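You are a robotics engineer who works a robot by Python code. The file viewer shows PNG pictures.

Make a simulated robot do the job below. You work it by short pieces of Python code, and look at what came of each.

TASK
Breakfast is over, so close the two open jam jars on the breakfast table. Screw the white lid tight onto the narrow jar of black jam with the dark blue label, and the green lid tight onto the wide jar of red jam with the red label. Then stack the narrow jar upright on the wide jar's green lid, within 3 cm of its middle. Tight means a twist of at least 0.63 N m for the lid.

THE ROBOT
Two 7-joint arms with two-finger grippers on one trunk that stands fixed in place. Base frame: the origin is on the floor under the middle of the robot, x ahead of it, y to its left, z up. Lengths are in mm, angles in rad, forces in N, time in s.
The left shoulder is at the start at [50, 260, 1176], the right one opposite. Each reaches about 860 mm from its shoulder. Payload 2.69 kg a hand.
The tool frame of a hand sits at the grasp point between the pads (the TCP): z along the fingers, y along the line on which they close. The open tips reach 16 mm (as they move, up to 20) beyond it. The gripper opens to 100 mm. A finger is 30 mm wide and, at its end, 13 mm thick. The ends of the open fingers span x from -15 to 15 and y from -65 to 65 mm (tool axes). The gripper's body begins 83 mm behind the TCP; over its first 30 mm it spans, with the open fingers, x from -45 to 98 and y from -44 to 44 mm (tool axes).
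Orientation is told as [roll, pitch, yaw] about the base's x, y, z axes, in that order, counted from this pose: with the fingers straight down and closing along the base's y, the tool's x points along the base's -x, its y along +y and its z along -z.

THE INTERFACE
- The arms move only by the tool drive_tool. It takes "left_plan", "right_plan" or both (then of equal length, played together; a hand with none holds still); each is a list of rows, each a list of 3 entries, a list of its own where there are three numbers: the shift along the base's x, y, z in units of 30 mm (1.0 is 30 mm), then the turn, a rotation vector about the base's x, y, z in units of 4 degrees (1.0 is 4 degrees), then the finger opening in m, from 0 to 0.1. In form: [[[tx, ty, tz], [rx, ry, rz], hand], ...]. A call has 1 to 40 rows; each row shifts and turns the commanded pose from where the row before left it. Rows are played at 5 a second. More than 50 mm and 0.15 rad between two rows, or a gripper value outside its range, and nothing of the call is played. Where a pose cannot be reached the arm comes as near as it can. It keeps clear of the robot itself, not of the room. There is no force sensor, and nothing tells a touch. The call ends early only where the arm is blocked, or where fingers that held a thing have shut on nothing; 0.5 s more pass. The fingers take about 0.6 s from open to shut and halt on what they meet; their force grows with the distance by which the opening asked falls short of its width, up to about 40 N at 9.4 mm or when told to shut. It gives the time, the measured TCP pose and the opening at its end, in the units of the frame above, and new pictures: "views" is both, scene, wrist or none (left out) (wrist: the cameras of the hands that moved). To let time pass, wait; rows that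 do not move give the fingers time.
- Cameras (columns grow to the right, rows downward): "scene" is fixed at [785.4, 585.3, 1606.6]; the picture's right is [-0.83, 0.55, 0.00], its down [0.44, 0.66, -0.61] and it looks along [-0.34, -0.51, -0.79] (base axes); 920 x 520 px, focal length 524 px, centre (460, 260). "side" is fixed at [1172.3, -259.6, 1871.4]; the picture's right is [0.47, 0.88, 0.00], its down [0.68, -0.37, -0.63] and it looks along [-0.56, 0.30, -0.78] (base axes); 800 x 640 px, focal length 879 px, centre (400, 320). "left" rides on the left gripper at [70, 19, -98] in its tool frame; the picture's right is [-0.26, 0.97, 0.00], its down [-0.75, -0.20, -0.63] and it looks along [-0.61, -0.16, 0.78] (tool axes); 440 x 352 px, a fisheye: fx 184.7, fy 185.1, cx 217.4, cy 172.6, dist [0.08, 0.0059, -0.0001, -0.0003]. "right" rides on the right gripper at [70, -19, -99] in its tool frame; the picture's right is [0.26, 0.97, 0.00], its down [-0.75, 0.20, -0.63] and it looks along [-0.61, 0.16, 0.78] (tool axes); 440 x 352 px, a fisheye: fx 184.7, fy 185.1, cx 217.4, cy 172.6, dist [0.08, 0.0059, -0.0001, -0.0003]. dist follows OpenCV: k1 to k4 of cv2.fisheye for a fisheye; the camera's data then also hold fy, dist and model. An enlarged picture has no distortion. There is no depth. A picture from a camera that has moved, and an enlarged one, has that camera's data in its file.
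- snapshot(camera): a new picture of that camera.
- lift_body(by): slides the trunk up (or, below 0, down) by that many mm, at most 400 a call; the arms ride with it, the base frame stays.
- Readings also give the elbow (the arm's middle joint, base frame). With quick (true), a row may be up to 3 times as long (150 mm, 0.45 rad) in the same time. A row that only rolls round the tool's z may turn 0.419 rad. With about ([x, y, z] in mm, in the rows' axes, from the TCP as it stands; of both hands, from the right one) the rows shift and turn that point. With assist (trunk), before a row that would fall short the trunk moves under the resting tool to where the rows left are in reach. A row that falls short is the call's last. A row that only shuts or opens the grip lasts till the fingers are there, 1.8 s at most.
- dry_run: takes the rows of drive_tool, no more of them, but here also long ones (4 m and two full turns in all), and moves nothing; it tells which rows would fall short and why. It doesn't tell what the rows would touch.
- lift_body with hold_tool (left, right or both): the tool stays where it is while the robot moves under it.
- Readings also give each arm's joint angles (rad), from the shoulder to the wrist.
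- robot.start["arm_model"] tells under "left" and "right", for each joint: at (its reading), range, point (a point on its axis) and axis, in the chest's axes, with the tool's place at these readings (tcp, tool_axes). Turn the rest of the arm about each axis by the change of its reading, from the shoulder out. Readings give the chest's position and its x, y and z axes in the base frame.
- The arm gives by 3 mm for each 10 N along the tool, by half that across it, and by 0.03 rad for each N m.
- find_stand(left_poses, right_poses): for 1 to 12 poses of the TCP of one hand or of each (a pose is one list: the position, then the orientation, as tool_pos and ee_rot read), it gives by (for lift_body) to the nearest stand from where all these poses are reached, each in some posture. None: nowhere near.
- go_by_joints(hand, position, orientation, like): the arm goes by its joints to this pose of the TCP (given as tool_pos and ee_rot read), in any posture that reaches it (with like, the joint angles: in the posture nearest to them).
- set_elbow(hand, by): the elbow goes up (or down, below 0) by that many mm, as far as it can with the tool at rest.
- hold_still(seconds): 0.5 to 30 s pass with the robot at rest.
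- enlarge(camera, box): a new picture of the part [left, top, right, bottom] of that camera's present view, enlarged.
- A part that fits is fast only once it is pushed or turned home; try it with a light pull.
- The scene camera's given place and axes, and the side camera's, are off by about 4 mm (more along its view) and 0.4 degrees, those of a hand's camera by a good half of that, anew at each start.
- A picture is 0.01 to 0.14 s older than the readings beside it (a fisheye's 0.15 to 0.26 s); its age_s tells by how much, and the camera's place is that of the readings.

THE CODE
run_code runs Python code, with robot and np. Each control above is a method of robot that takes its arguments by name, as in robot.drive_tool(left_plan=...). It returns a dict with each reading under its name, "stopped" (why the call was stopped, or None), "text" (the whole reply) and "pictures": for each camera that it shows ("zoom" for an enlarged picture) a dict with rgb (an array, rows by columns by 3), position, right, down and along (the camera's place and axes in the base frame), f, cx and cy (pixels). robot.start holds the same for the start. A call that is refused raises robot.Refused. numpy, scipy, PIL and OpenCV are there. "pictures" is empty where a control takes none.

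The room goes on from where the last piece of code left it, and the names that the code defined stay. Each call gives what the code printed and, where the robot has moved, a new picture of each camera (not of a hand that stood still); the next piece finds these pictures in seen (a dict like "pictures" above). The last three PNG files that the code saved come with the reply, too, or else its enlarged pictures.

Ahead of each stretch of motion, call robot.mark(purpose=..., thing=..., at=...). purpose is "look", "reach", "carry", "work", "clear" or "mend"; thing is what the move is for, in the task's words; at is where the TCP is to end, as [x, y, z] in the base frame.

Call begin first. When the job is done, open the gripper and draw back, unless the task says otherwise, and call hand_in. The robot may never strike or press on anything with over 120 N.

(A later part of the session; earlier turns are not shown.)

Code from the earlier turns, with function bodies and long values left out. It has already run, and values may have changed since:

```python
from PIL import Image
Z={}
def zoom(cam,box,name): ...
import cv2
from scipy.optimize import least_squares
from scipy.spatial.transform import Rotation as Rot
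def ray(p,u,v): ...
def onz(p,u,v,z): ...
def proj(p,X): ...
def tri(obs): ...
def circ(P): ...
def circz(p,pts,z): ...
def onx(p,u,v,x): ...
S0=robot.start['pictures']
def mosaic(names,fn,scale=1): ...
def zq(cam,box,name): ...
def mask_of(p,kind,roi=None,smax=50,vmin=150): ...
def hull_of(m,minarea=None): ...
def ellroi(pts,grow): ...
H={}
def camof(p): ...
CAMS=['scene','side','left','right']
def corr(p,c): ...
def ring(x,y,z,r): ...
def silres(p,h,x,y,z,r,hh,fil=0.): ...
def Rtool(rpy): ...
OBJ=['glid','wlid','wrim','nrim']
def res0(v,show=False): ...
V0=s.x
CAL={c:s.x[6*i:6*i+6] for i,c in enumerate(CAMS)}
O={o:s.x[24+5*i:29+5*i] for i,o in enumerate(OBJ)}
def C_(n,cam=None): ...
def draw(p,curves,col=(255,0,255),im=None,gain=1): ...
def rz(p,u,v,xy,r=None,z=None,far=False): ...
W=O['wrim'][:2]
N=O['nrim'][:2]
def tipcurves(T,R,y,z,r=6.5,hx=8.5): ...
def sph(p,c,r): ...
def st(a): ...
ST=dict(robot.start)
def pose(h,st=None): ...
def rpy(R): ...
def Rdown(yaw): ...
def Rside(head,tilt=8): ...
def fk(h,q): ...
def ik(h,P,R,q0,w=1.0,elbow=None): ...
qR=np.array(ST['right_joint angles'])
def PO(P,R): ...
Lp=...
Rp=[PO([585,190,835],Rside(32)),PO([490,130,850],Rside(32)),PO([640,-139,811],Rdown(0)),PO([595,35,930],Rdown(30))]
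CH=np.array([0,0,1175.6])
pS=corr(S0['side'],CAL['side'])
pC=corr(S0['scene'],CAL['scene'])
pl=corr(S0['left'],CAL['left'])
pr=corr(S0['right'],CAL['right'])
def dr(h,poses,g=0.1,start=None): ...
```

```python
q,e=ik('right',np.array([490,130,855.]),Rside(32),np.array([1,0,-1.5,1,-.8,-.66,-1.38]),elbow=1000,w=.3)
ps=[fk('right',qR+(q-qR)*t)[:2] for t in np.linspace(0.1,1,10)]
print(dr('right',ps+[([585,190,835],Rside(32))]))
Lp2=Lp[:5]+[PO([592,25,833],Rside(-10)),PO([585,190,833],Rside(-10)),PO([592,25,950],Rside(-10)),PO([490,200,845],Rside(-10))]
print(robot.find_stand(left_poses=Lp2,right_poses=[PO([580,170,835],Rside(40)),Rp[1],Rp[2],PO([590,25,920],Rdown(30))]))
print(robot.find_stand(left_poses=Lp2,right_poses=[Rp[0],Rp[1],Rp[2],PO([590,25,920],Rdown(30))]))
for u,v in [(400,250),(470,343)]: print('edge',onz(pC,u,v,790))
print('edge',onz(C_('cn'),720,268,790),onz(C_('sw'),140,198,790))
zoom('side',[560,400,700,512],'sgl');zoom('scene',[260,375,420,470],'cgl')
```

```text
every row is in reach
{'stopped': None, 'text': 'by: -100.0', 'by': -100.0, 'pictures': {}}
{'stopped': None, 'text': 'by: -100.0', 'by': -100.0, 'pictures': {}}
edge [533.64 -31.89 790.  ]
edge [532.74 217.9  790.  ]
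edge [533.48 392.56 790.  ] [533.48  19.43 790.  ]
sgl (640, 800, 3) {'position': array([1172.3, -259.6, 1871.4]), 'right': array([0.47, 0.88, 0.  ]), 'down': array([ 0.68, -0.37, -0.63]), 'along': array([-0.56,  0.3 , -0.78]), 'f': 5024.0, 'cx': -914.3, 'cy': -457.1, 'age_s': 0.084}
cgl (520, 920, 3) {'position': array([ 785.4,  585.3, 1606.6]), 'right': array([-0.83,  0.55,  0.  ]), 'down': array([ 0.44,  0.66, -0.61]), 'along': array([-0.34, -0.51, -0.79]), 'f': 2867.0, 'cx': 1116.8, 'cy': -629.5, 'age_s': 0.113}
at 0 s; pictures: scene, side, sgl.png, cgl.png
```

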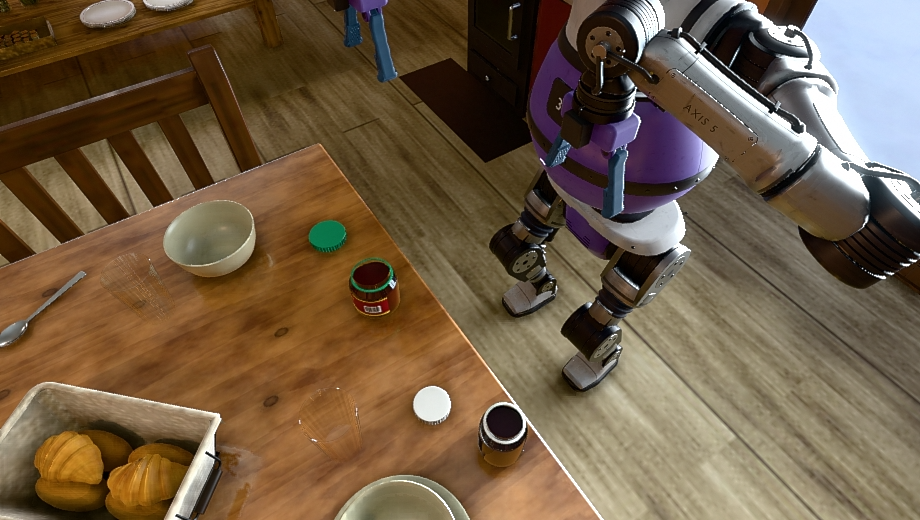

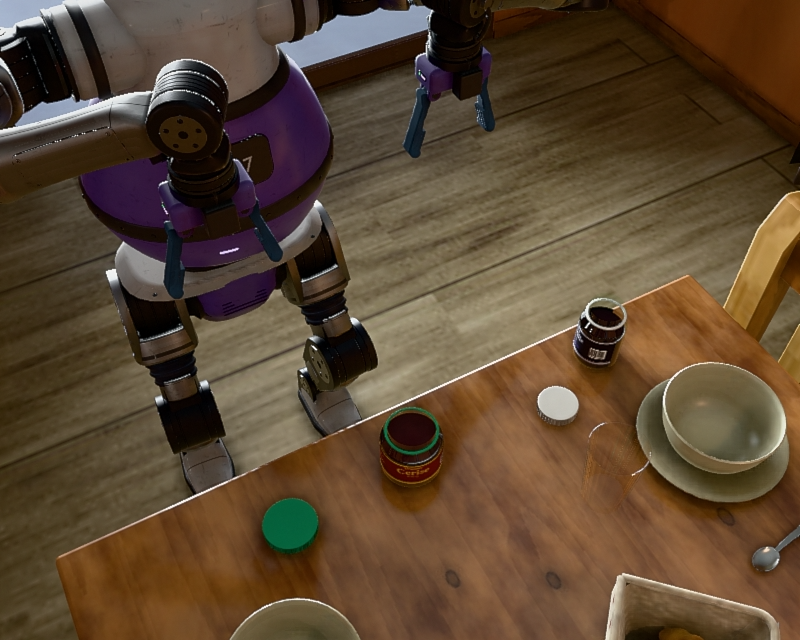

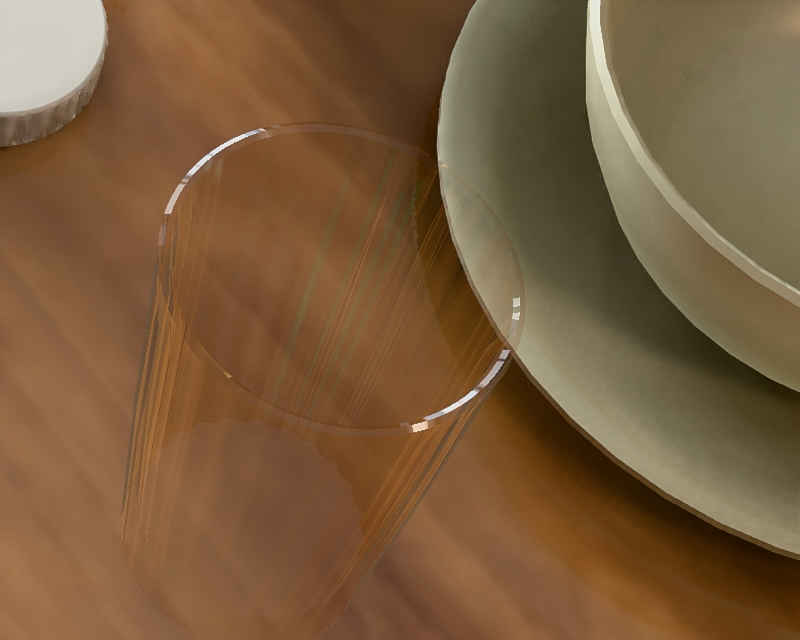

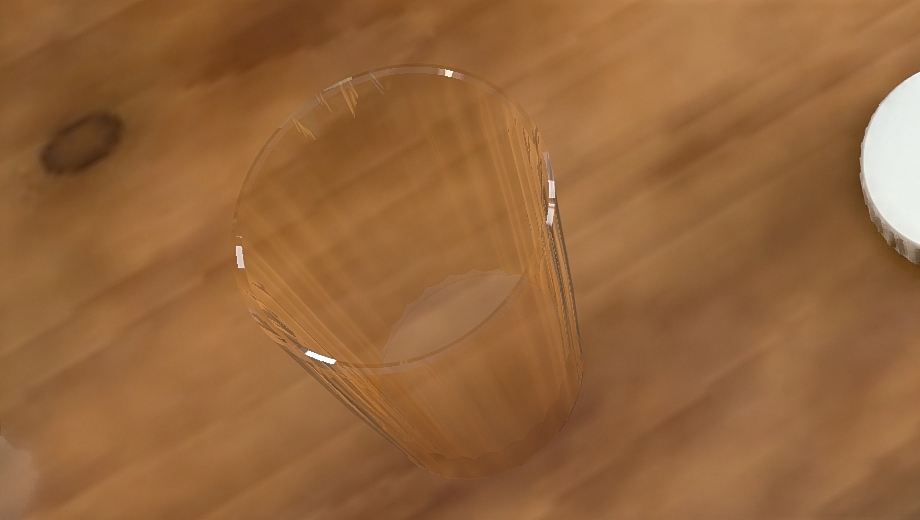

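```python
from math import comb
for z in (890,900,910): print(z,circz(C_('sgl'),[(310,121),(158,250),(524,300),(385,436),(200,160),(480,395)],z),circz(C_('cgl'),[(412,64),(233,230),(556,195),(380,373)],z))
CMD={h:pose(h) for h in ('left','right')};GR={'left':0.1,'right':0.1}
LOG=[]
def upd(r,quiet=False):
    global CH
    ST.update({k:v for k,v in r.items() if k!='pictures'});LOG.append(dict(ST));CH=np.array([0,0,ST['chest position'][2]])
    if r['stopped']: print('STOPPED',r['stopped'])
    if not quiet:
        print('t',ST['clock'],'chest',ST['chest position'])
        for h in ('left','right'):
            P,R=pose(h);print(h,P,'open',ST[h+'_opening'],'err',P-CMD[h][0],'mrad',1000*Rot.from_matrix(R@CMD[h][1].T).as_rotvec(),'q',np.array(ST[h+'_joint angles']))
    return r
def bez(pts):
    pts=np.array(pts,float);n=len(pts)-1
    return lambda s: sum(comb(n,i)*(1-s)**(n-i)*s**i*pts[i] for i in range(n+1))
def sm(x): x=np.clip(x,0,1);return x*x*(3-2*x)
def timed(f,v=32,w=7.0,n=None,ramp=2.5):
    S=np.linspace(0,1,301);ps=[f(s) for s in S]
    d=[max(np.linalg.norm(a[0]-b[0])/v,np.degrees(Rot.from_matrix(a[1]@b[1].T).magnitude())/w,1e-9) for a,b in zip(ps,ps[1:])]
    c=np.r_[0,np.cumsum(d)]
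    n=n or int(np.ceil(c[-1]+ramp));k=np.arange(n)+.5
    sp=np.minimum(1,np.minimum(k,n-k)/ramp);u=np.cumsum(sp)/sp.sum()
    return [f(s) for s in np.interp(u*c[-1],c,S)]
def path(h,ctrl,R1=None,rv=None,rs=(0,1),start=None,**kw):
    P,R=start or CMD[h];b=bez([P]+list(ctrl))
    if rv is None: rv=np.zeros(3) if R1 is None else Rot.from_matrix(R1@R.T).as_rotvec()
    return timed(lambda s:(b(s),Rot.from_rotvec(rv*(sm((s-rs[0])/(rs[1]-rs[0])) if rs!=(0,1) else s)).as_matrix()@R),**kw)
def torows(h,ps,g=None):
    P,R=CMD[h];rows=[]
    g=GR[h] if g is None else g
    gs=[g]*len(ps) if np.isscalar(g) else list(g)+[g[-1]]*(len(ps)-len(g))
    for (p,r),gg in zip(ps,gs):
        rows.append([[float(x) for x in (p-P)/30],[float(x) for x in np.degrees(Rot.from_matrix(r@R.T).as_rotvec())/4],float(gg)]);P,R=p,r
    return rows
def go(left=None,right=None,gl=None,gr=None,dry=False,quiet=False,check=True):
    d={h:(list(p),g) for h,p,g in (('left',left,gl),('right',right,gr)) if p is not None}
    n=max(len(p) for p,g in d.values());kw={}
    for h,(p,g) in d.items(): kw[h+'_plan']=torows(h,p+[p[-1]]*(n-len(p)),g)
    if check or dry:
        t=robot.dry_run(**kw)['text']
        if dry: print(n,'rows',t);return
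        if 'every row is in reach' not in t: raise RuntimeError(t)
    r=robot.drive_tool(**kw)
    for h,(p,g) in d.items(): CMD[h]=p[-1];GR[h]=kw[h+'_plan'][-1][2]
    upd(r,quiet)
    if r['stopped']: raise RuntimeError(r['text'])
    return r
def grip(h,g,n=1,**kw): return go(**{h:[CMD[h]]*n,'g'+h[0]:g},check=False,**kw)
def mark(p,t,a): robot.mark(purpose=p,thing=t,at=[float(x) for x in a])
mark('reach','narrow jar of black jam',[*N,858])
r=robot.lift_body(by=-100);print(r['text'])
ST.update(r);CMD={h:(pose(h)[0],Rdown(0)) for h in ('left','right')};upd(r)
go(left=path('left',[[480,320,1019],[*N,1000],[*N,935]],Rdown(125),rs=(0,1)))
```

```text
890 [785.75 266.56  40.7    0.24] [793.98 246.43  41.     0.11]
900 [789.7  261.18  40.28   0.23] [793.92 251.08  40.43   0.1 ]
910 [793.64 255.8   39.87   0.23] [793.86 255.74  39.86   0.1 ]
clock: 1.8
left_tool_pos: [373.1, 242.9, 1020.6]
left_ee_rot: [-0.002, 0.001, -0.001]
left_opening: 99.8
left_joint angles: [1.674, 0.948, -1.192, 2.112, 1.876, -1.929, 1.232]
left_elbow: [255.8, 515.8, 1108.3]
right_tool_pos: [498.7, -119.9, 1063.9]
right_ee_rot: [0.0, 0.0, 0.0]
right_opening: 100.2
right_joint angles: [1.841, 0.435, -1.379, 1.477, -1.344, 1.892, -2.04]
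right_elbow: [344.4, -381.1, 1162.7]
trunk travel left (down, up): [-134.0, 189.0]
chest position: [-0.4, -0.3, 1078.2]
chest axes: [[1.0, 0.0, 0.0002], [0.0, 1.0, 0.0], [-0.0002, 0.0, 1.0]]
t 1.8 chest [-0.4, -0.3, 1078.2]
left [ 373.1  242.9 1020.6] open 99.8 err [0. 0. 0.] mrad [-2.  1. -1.] q [ 1.67  0.95 -1.19  2.11  1.88 -1.93  1.23]
right [ 498.7 -119.9 1063.9] open 100.2 err [0. 0. 0.] mrad [0. 0. 0.] q [ 1.84  0.43 -1.38  1.48 -1.34  1.89 -2.04]
t 6.4 chest [-0.7, 0.5, 1075.2]
left [589.8 389.1 932.7] open 99.8 err [-1.49 -1.44 -2.3 ] mrad [-2.54  1.88  4.34] q [ 1.67  0.82 -1.53  1.19  1.59 -1.7   2.56]
right [ 499.3 -121.1 1062.8] open 100.2 err [ 0.6 -1.2 -1.1] mrad [0. 0. 0.] q [ 1.85  0.43 -1.38  1.47 -1.34  1.9  -2.04]
at 6 s; pictures: scene, right, left, side
```

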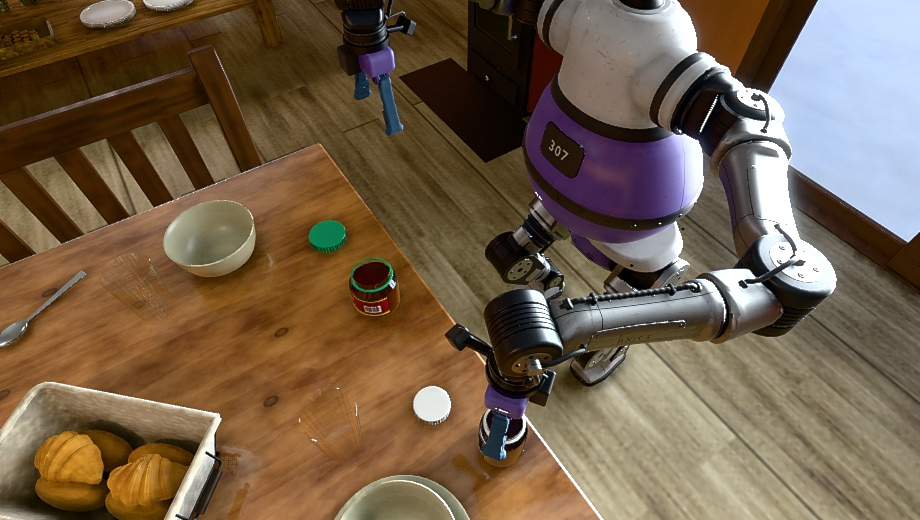

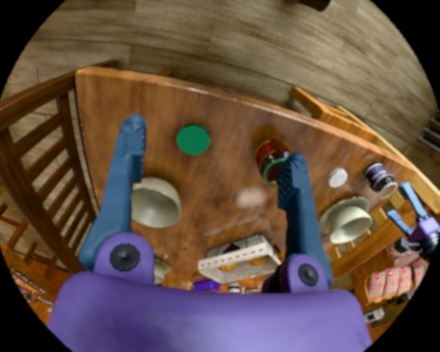

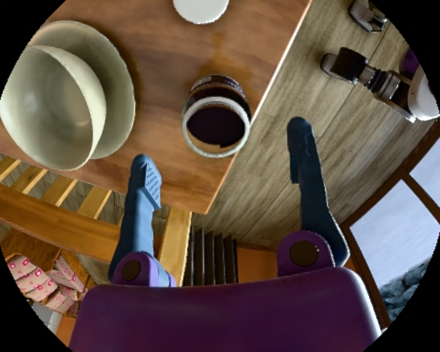

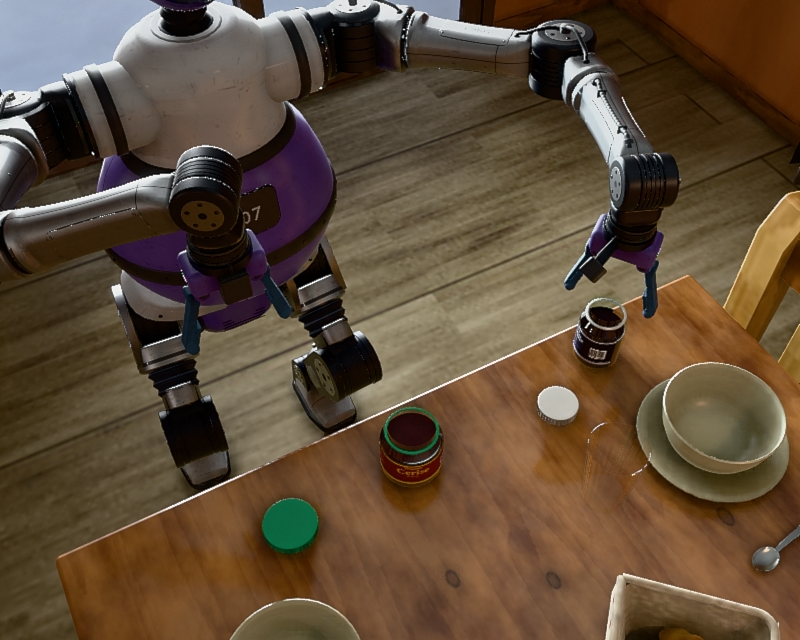

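```python
def camtool(h,p,st=None):
    P,R=pose(h,st);return R.T@(p['position']-P),R.T@np.c_[p['right'],p['down'],p['along']]
np.set_printoptions(precision=4)
for h in ('left','right'):
    for p,st in ((S0[h],robot.start),(seen[h],ST)):
        a,b=camtool(h,p,st);print(h,a,b[:,2],b[:,0])
np.set_printoptions(precision=2)
def zat(cam,X,half,name,p0=None):
    p0=corr(p0 or robot.snapshot(camera=cam)['pictures'][cam],CAL[cam]);u,v=proj(p0,X)[0];Hh,Ww=p0['rgb'].shape[:2]
    asp={'scene':920/520,'side':1.25}.get(cam,1)
    u=np.clip(u,half*asp,Ww-half*asp);v=np.clip(v,half,Hh-half)
    p=zq(cam,[u-half*asp,v-half,u+half*asp,v+half],name);p['cam']=cam;p['st']=dict(ST);return corr(p,CAL[cam])
p=zat('left',[*N,870],55,'a1');p2=zat('left',[*O['wlid'][:3]],45,'a2');p3=zat('right',O['glid'][:3],30,'a3')
def cyl(x,y,z,r,h): return [ring(x,y,z,r),ring(x,y,z-h,r)]
Image.fromarray(np.hstack([draw(p,cyl(*O['nrim'])+[ring(*N,790,35.5)]),draw(p2,cyl(*O['wlid'])),draw(p3,cyl(*O['glid']))])).save('m1.png')
```

```text
left [ 71.0177  19.4291 -98.229 ] [-0.6088 -0.1609  0.7768] [-0.2557  0.9668 -0.0002]
left [ 68.7343  16.8405 -98.5812] [-0.6075 -0.1612  0.7778] [-0.2579  0.9662 -0.0012]
right [ 70.3 -19.4 -99.9] [-0.6091  0.1625  0.7764] [0.258  0.9661 0.0002]
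right [ 70.  -18.7 -98.5] [-0.608   0.1628  0.7771] [ 0.2585  0.9661 -0.0002]
at 6 s; pictures: m1.png
```

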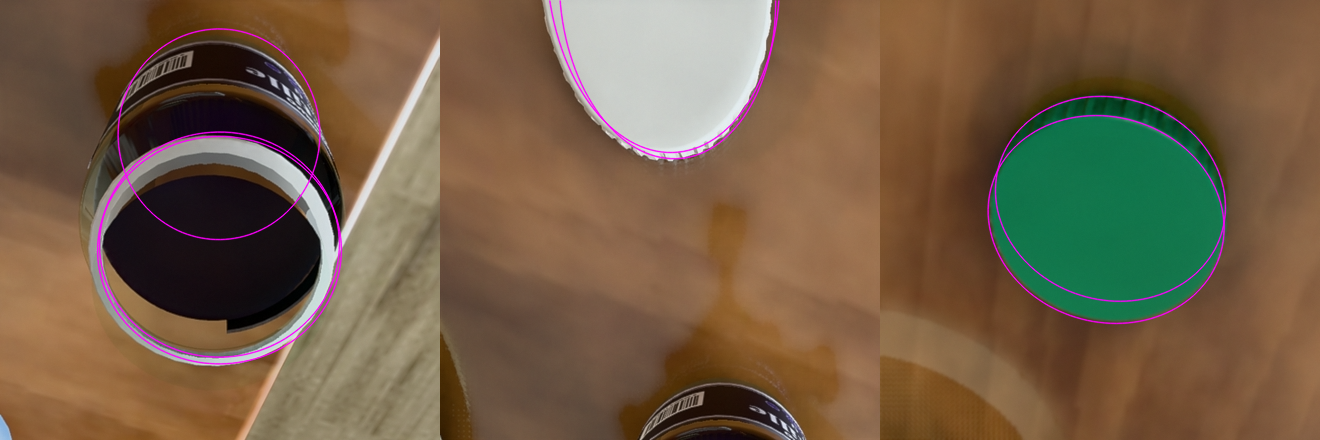

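```python
CT={}
for h,t in (('left',[70,18.8,-98.3]),('right',[70.1,-19,-99.1])):
    B=(camtool(h,S0[h],robot.start)[1]+camtool(h,seen[h],ST)[1])/2;CT[h]=(np.array(t),Rot.from_matrix(B).as_matrix())
def tcp(h,p=None):
    p=p or robot.snapshot(camera=h)['pictures'][h]
    R=Rot.from_matrix(np.c_[p['right'],p['down'],p['along']]).as_matrix()@CT[h][1].T
    return p['position']-R@CT[h][0],R
TP={'l':tcp('left',S0['left']),'r':tcp('right',S0['right'])}
print(TP['l'][0],TP['r'][0],tcp('left')[0],tcp('right')[0],CMD['left'][0],CMD['right'][0])
_camof=camof
def camof(p): return p.get('cam') or _camof(p)
H['glid','a3']=hull_of(mask_of(Z['a3'],'g'))
pts=[(215,137),(89,250),(339,250),(213,366),(126,168),(305,168),(125,333),(300,333)]
H['nrim','a1']=hull_of(mask_of(Z['a1'],'w',ellroi(pts,4),45,140))
im=Z['a1']['rgb'].copy();cv2.polylines(im,[H['nrim','a1'].astype(np.int32)],True,(255,0,255),1);Image.fromarray(cv2.resize(im,None,fx=2,fy=2)).save('m1.png')
def refit():
    global V0,CAL,O,W,N
    s=least_squares(res0,V0,loss='soft_l1');res0(s.x,False);V0=s.x
    CAL={c:s.x[6*i:6*i+6] for i,c in enumerate(CAMS)};O={o:s.x[24+5*i:29+5*i] for i,o in enumerate(OBJ)}
    print(CAL,O,s.x[44:],s.cost,sep='\n');W=O['wrim'][:2];N=O['nrim'][:2]
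refit()
p=zat('side',tcp('left')[0]+[0,0,-10],55,'a4');Image.fromarray(draw(p,[sph(p,c,6.5) for c in tipcurves(*tcp('left'),58.5,9.5)])).save('m2.png')
```

```text
[ 371.67  242.94 1119.19] [ 498.97 -120.92 1163.04] [590.73 391.2  932.92] [ 499.33 -120.78 1062.16] [591.29 390.54 935.  ] [ 498.7 -119.9 1063.9]
{'scene': array([-5.59, -3.06, -0.42, -0.25, -0.21, -0.03]), 'side': array([-0.77,  0.7 ,  0.07,  0.08, -0.13, -0.26]), 'left': array([ 0.26,  0.1 , -1.05, -0.05, -0.39,  0.05]), 'right': array([ 0.44, -0.03,  3.52, -0.11, -0.21,  0.24])}
{'glid': array([ 640.01, -139.99,  801.28,   36.82,   13.18]), 'wlid': array([649.37, 281.04, 802.54,  29.75,  14.37]), 'wrim': array([626.69,  49.35, 870.27,  36.5 ,   1.34]), 'nrim': array([592.02, 390.98, 883.83,  29.55,   2.5 ])}
[ 10.39  43.03 -20.48  51.09   6.32]
31.81165473020178
at 6 s; pictures: m1.png, m2.png
```

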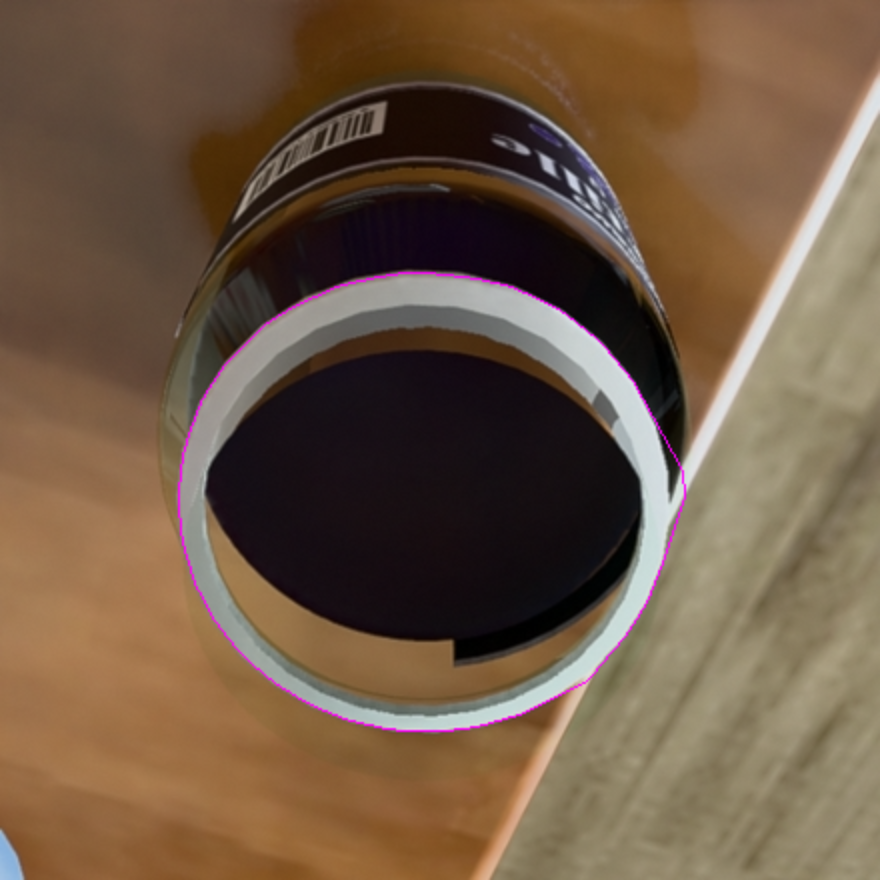

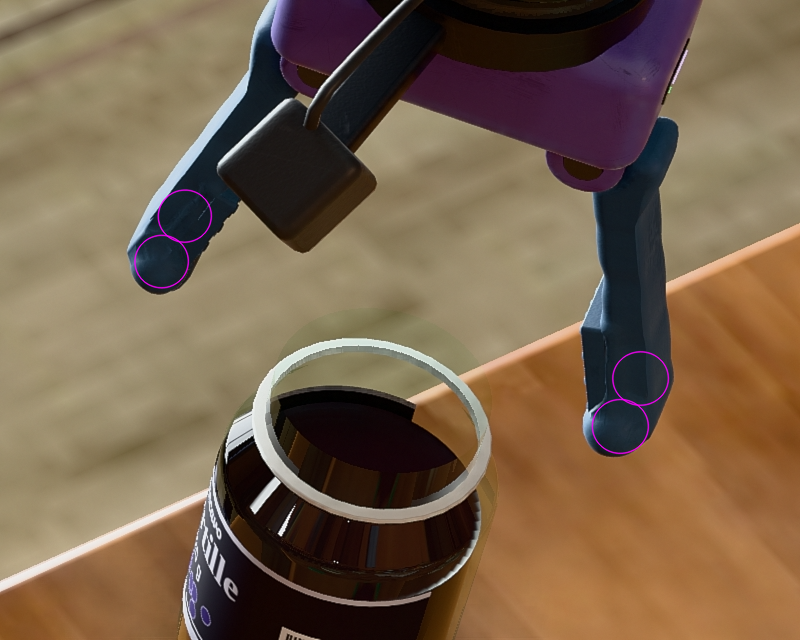

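```python
h=H['nrim','a1'];H['nrim','a1']=np.vstack([h[~((h[:,0]>325)&(h[:,1]>200)&(h[:,1]<285))&~((h[:,0]>285)&(h[:,1]>336))],[(331,226),(335,255),(333,279),(290,339)]])
refit()
CMD={h:(tcp(h)[0],CMD[h][1]) for h in CMD}
mark('reach','narrow jar of black jam',[*N,857])
go(left=path('left',[[*N,857]],v=25))
grip('left',0.055)
print(tcp('left')[0])
```

```text
{'scene': array([-5.82, -3.04, -0.85, -0.27, -0.21, -0.03]), 'side': array([-0.63,  0.23, -0.47,  0.04, -0.14, -0.27]), 'left': array([ 0.26, -0.  , -1.01, -0.06, -0.38,  0.05]), 'right': array([ 0.48, -0.18,  3.57, -0.12, -0.23,  0.24])}
{'glid': array([ 640.26, -140.14,  800.81,   36.85,   13.16]), 'wlid': array([649.65, 281.15, 802.1 ,  29.77,  14.37]), 'wrim': array([626.91,  49.32, 869.91,  36.53,   1.33]), 'nrim': array([592.24, 391.15, 883.48,  29.5 ,   2.72])}
[ 10.4   43.06 -20.3   51.14   6.55]
29.71877138935654
t 7.8 chest [0.3, -0.4, 1075.7]
left [591.2 390.3 857.2] open 99.8 err [-1.04 -0.85  0.2 ] mrad [-3.6  -0.08  1.34] q [ 1.55  0.83 -1.58  1.21  1.57 -1.54  2.56]
right [ 499.3 -121.  1062.9] open 100.2 err [-0.03 -0.22  0.74] mrad [0. 0. 0.] q [ 1.84  0.43 -1.38  1.47 -1.34  1.89 -2.04]
t 8.6 chest [0.5, -0.4, 1075.6]
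left [591.4 390.5 857.3] open 71.1 err [-0.84 -0.65  0.3 ] mrad [-4.75  1.55  1.33] q [ 1.55  0.83 -1.58  1.2   1.57 -1.55  2.56]
right [ 499.4 -121.1 1062.8] open 100.2 err [ 0.07 -0.32  0.64] mrad [0. 0. 0.] q [ 1.84  0.43 -1.38  1.47 -1.34  1.89 -2.04]
[591.97 393.11 857.73]
at 9 s; pictures: scene, left, side
```

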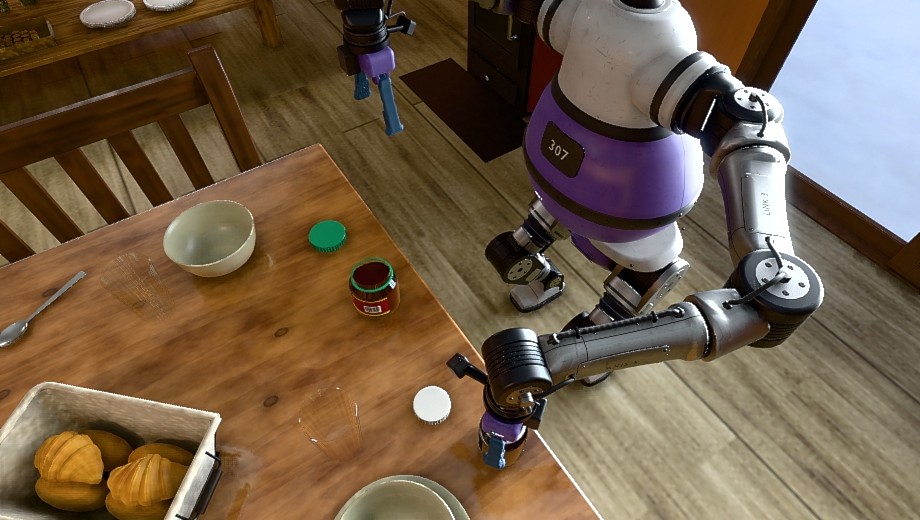

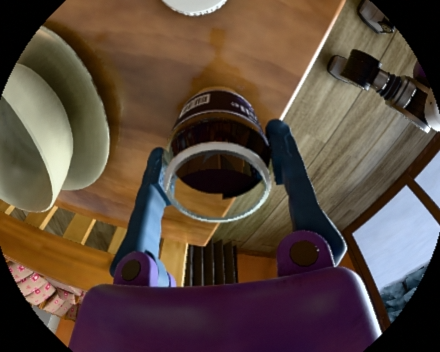

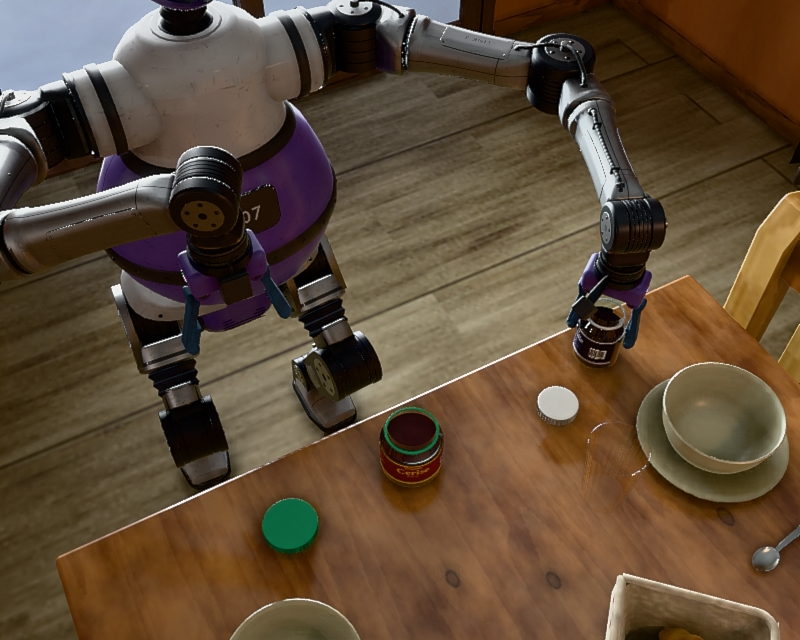

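```python
PN=np.array([588.,190.])
mark('carry','narrow jar of black jam',[*PN,857])
go(left=path('left',[[*N,905],[*PN,905],[*PN,875],[*PN,856.5]],v=24,ramp=4))
p=zat('side',[*PN,850],60,'a4');Image.fromarray(draw(p,[ring(*PN,883.5,29.5),ring(*PN,790,35.5)])).save('m1.png')
```

```text
t 11.6 chest [0.5, -0.3, 1075.7]
left [590.  188.8 856.9] open 71.1 err [ 2.  -1.2  0.4] mrad [-4.75  1.55  1.33] q [ 1.54  0.5  -1.56  1.29  1.55 -1.56  2.97]
right [ 499.4 -120.9 1062.8] open 100.2 err [ 0.07 -0.12  0.64] mrad [0. 0. 0.] q [ 1.85  0.43 -1.39  1.47 -1.34  1.89 -2.04]
at 12 s; pictures: scene, left, side, m1.png
```

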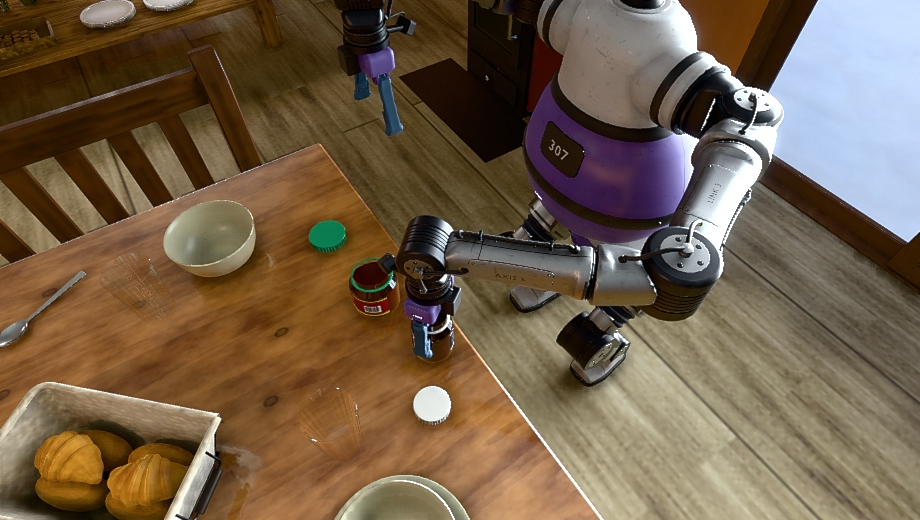

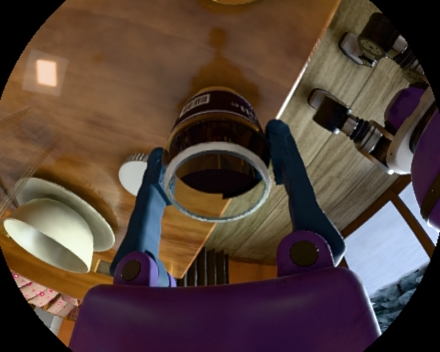

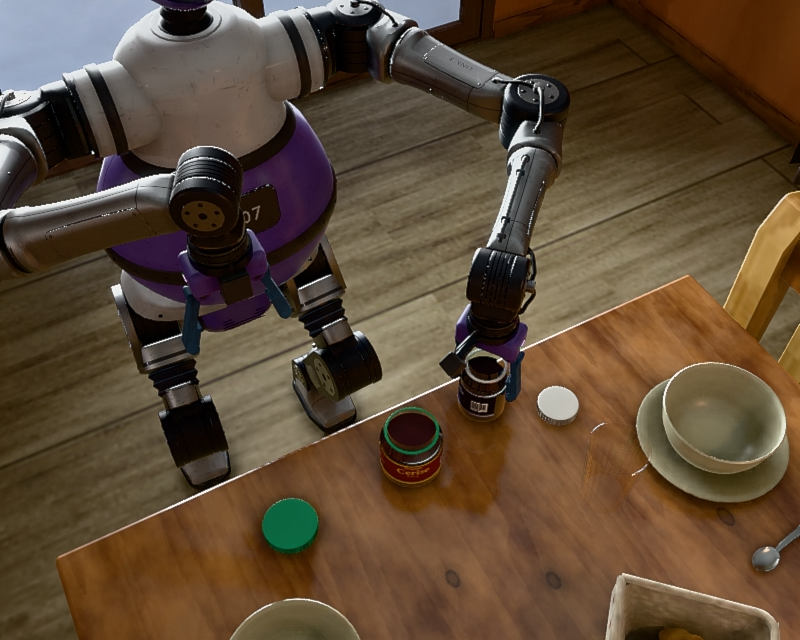

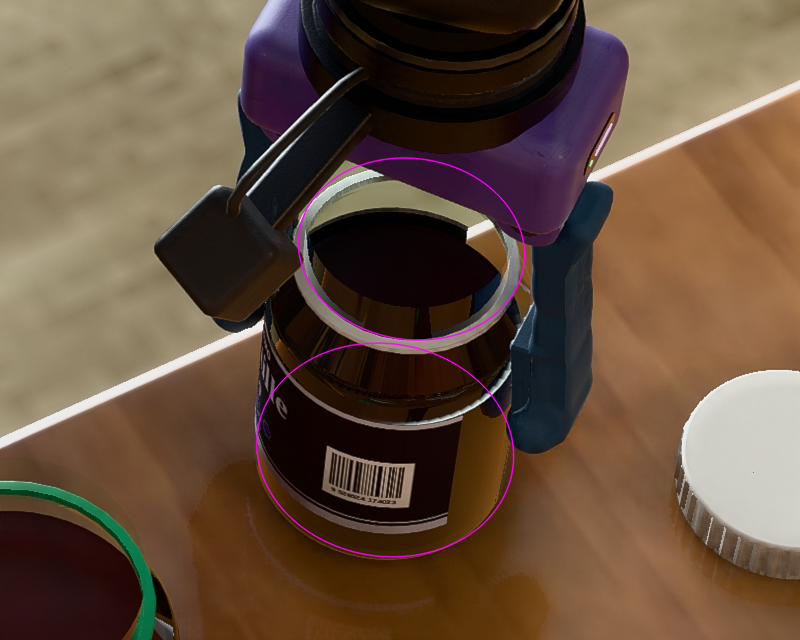

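```python
WL=O['wlid'][:2].copy()
mark('clear','narrow jar of black jam',[*PN,935])
grip('left',0.09,quiet=True)
mark('reach','white lid',[*WL,810])
ps=path('left',[[*PN,930],[*PN,975],[*PN,975],[*WL,965],[*WL,940],[*WL,850]],Rdown(120),v=26)
for p,_ in ps: print(p)
n=len(ps)
go(left=ps,gl=[0.09]*(n//2)+[0.08])
```

```text
[588.   190.   861.29]
[588.   190.01 875.67]
[588.11 190.17 899.63]
[588.87 191.29 923.54]
[592.38 196.48 946.51]
[602.86 211.98 960.25]
[616.19 231.68 959.95]
[628.76 250.27 951.81]
[639.24 265.76 937.03]
[645.93 275.66 916.43]
[648.81 279.92 893.08]
[649.58 281.06 869.17]
[649.65 281.15 854.79]
[649.65 281.15 850.  ]
t 15.7 chest [0.4, 0.3, 1071.3]
left [650.6 280.1 851.7] open 79.7 err [ 0.95 -1.05  1.7 ] mrad [-0.28  4.46  6.61] q [ 1.55  0.48 -1.58  0.91  1.57 -1.55  2.53]
right [ 499.3 -121.  1062.8] open 100.2 err [-0.03 -0.22  0.64] mrad [0. 0. 0.] q [ 1.86  0.43 -1.38  1.46 -1.33  1.9  -2.05]
at 16 s; pictures: scene, left, side
```

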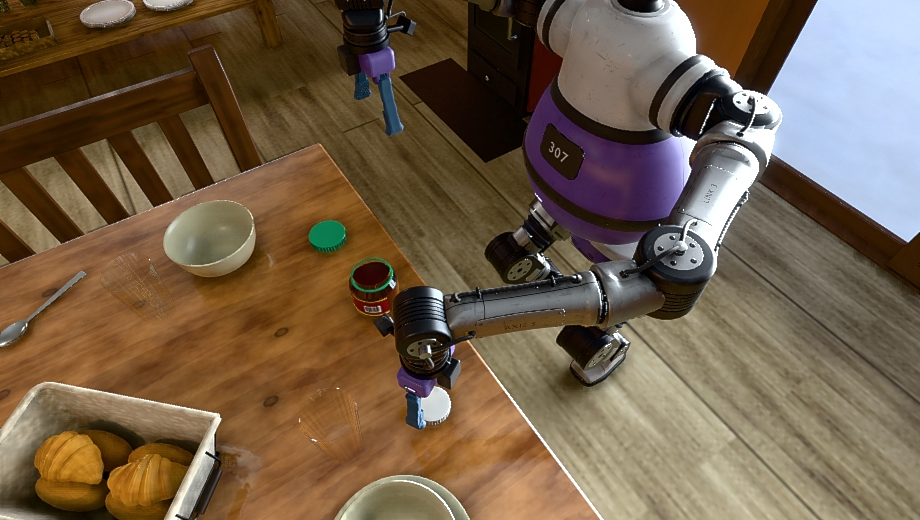

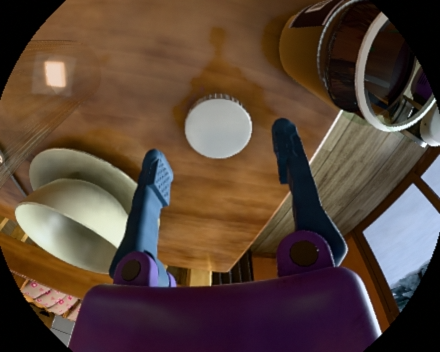

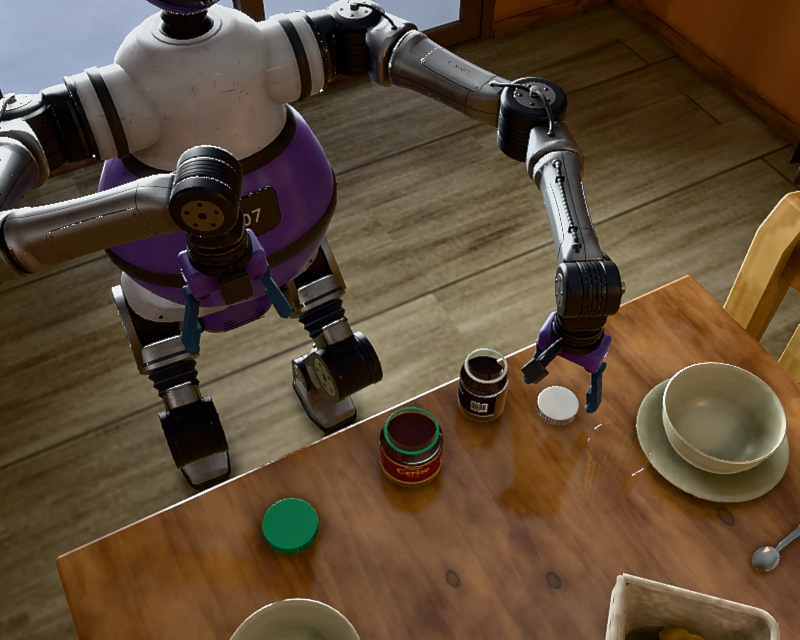

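```python
def intool(h,name):
    p=dict(Z[name]);t,B=CT[h];p['position']=t.copy();p['right'],p['down'],p['along']=B.T
    p=corr(p,CAL[h]);F=np.diag([-1.,1,-1])   # upright tool frame: x=-tool x, z=-tool z
    for k in ('position','right','down','along'): p[k]=F@p[k]
    return p
p=zat('left',O['wlid'][:3],50,'b1');Image.fromarray(cv2.resize(draw(p,cyl(*O['wlid'])),None,fx=2,fy=2)).save('m1.png')
Image.fromarray(cv2.resize(p['rgb'],None,fx=2,fy=2)).save('m2.png')
p=zat('side',[*PN,850],50,'b2');Image.fromarray(p['rgb']).save('m3.png');print(tcp('left')[0])
```

```text
[650.74 281.14 851.39]
at 16 s; pictures: m1.png, m2.png, m3.png
```

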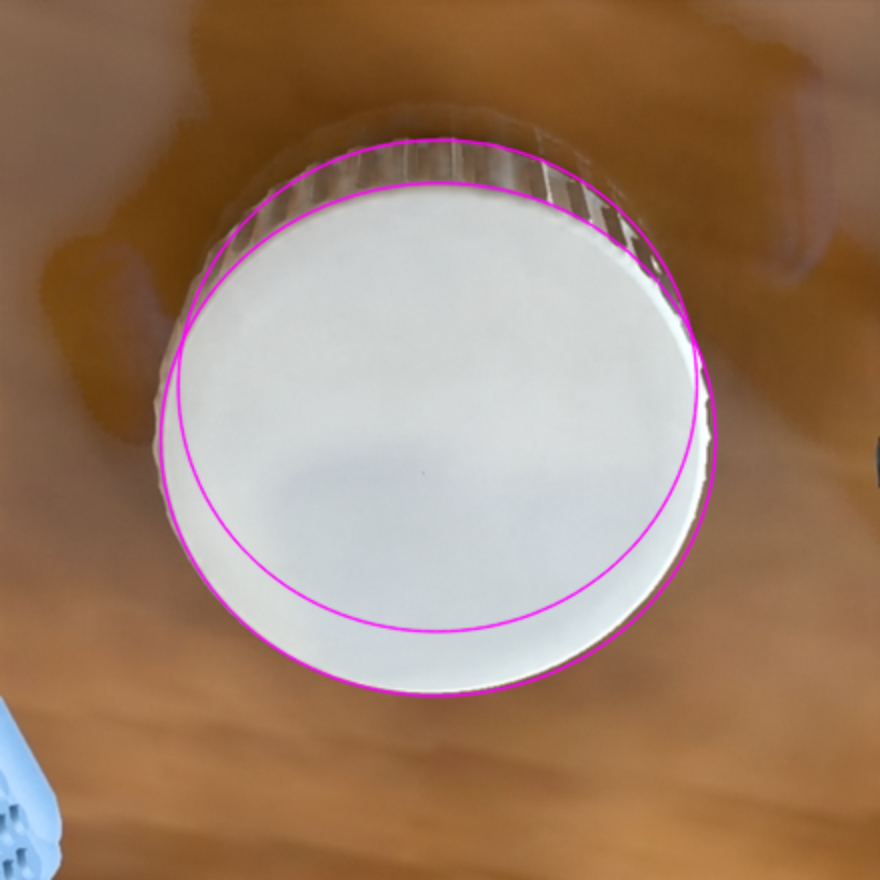

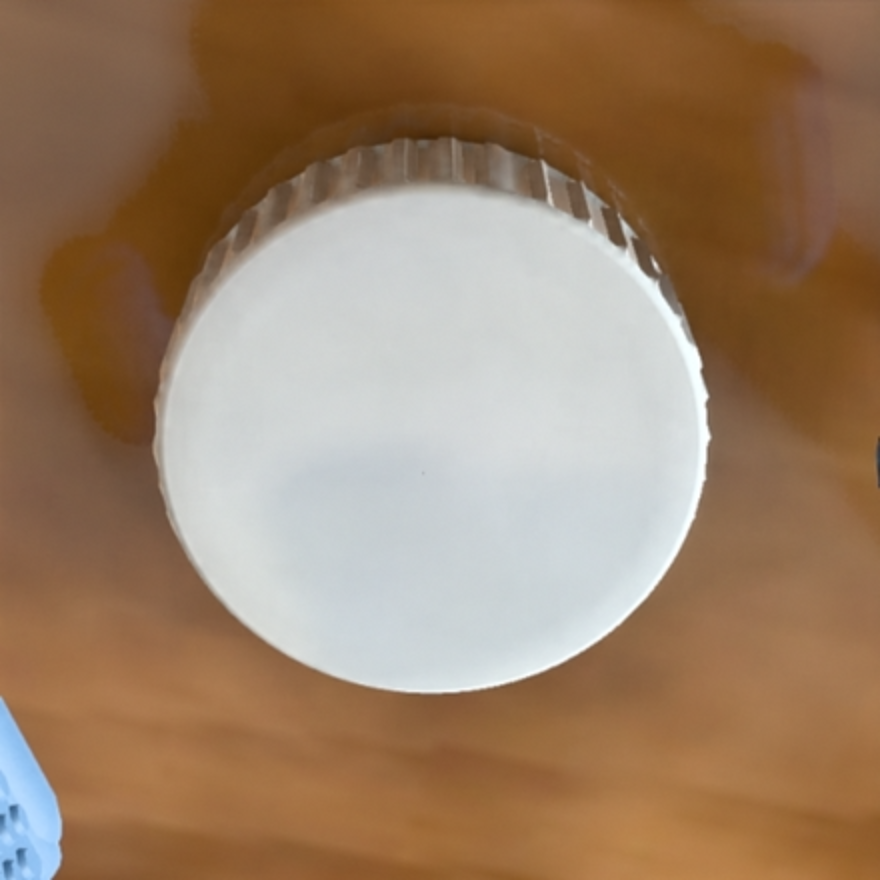

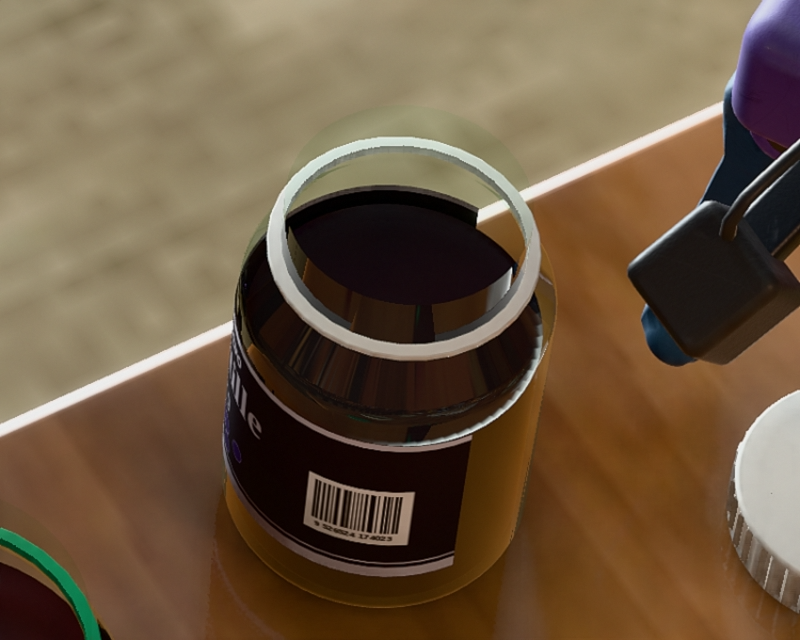

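```python
def fitsil(p,h,x0,free,fil=0.):
    x0=np.array(x0,float)
    def f(v):
        x=x0.copy();x[free]=v;return silres(p,h,*x,fil=fil)
    s=least_squares(f,x0[free],loss='soft_l1',f_scale=0.3);x0[free]=s.x;return x0,np.abs(s.fun).max()
hb=np.vstack([hull_of(mask_of(Z['b1'],'w',[60,60,370,360],40,150)),np.array([(153,445),(154,402),(163,360),(182,312),(205,262),(235,222),(270,187),(312,162),(358,146),(404,138),(452,137),(497,144),(543,159),(585,182),(621,214),(654,252),(680,300)])/2])
a,e=fitsil(intool('left','b1'),hb,[0,0,-49,29.77,14.2],[0,1,2],.8);print('lid in tool',a,e)
off=Rot.from_euler('z',120,degrees=True).apply(a[:3]);print(off)
hn=np.array([(267,243),(272,209),(295,175),(335,148),(390,136),(440,143),(485,164),(520,196),(538,232),(541,255),(533,294),(508,328),(468,352),(420,360),(375,355),(330,337),(295,308),(273,273)],float)
b,e=fitsil(C_('b2'),hn,[*PN,883.5,29.5,2.7],[0,1]);print('jar',b,e);PN=b[:2].copy()
tgt=np.r_[CMD['left'][0][:2]+off[:2],808.4];print(tgt)
assert np.abs(off[:2]).max()<3 and abs(off[2]+49.3)<2
go(left=path('left',[tgt],v=18))
grip('left',0.044)
p=zat('left',O['wlid'][:3],70,'b3');Image.fromarray(cv2.resize(draw(p,cyl(*O['wlid'])),None,fx=2,fy=2)).save('m1.png')
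p=zat('side',O['wlid'][:3],50,'b4');Image.fromarray(p['rgb']).save('m2.png')
```

```text
lid in tool [ -0.36   0.43 -48.49  29.77  14.2 ] 0.19471217078232378
[ -0.19  -0.53 -48.49]
jar [589.84 187.48 883.5   29.5    2.7 ] 0.9409529492788387
[649.45 280.63 808.4 ]
t 17.0 chest [0.4, 0.3, 1071.2]
left [648.9 278.8 811.1] open 79.7 err [-0.55 -1.83  2.7 ] mrad [-0.28  4.46  6.61] q [ 1.49  0.47 -1.58  0.9   1.54 -1.49  2.53]
right [ 499.3 -121.  1062.8] open 100.2 err [-0.03 -0.22  0.64] mrad [0. 0. 0.] q [ 1.86  0.43 -1.38  1.46 -1.33  1.9  -2.05]
t 17.7 chest [0.4, 0.3, 1071.2]
left [648.9 278.8 811. ] open 59.4 err [-0.55 -1.83  2.6 ] mrad [ 0.61  4.96 -4.39] q [ 1.49  0.47 -1.58  0.9   1.54 -1.49  2.52]
right [ 499.3 -121.  1062.8] open 100.2 err [-0.03 -0.22  0.64] mrad [0. 0. 0.] q [ 1.86  0.43 -1.38  1.46 -1.33  1.9  -2.05]
at 18 s; pictures: scene, left, side, m1.png, m2.png
```

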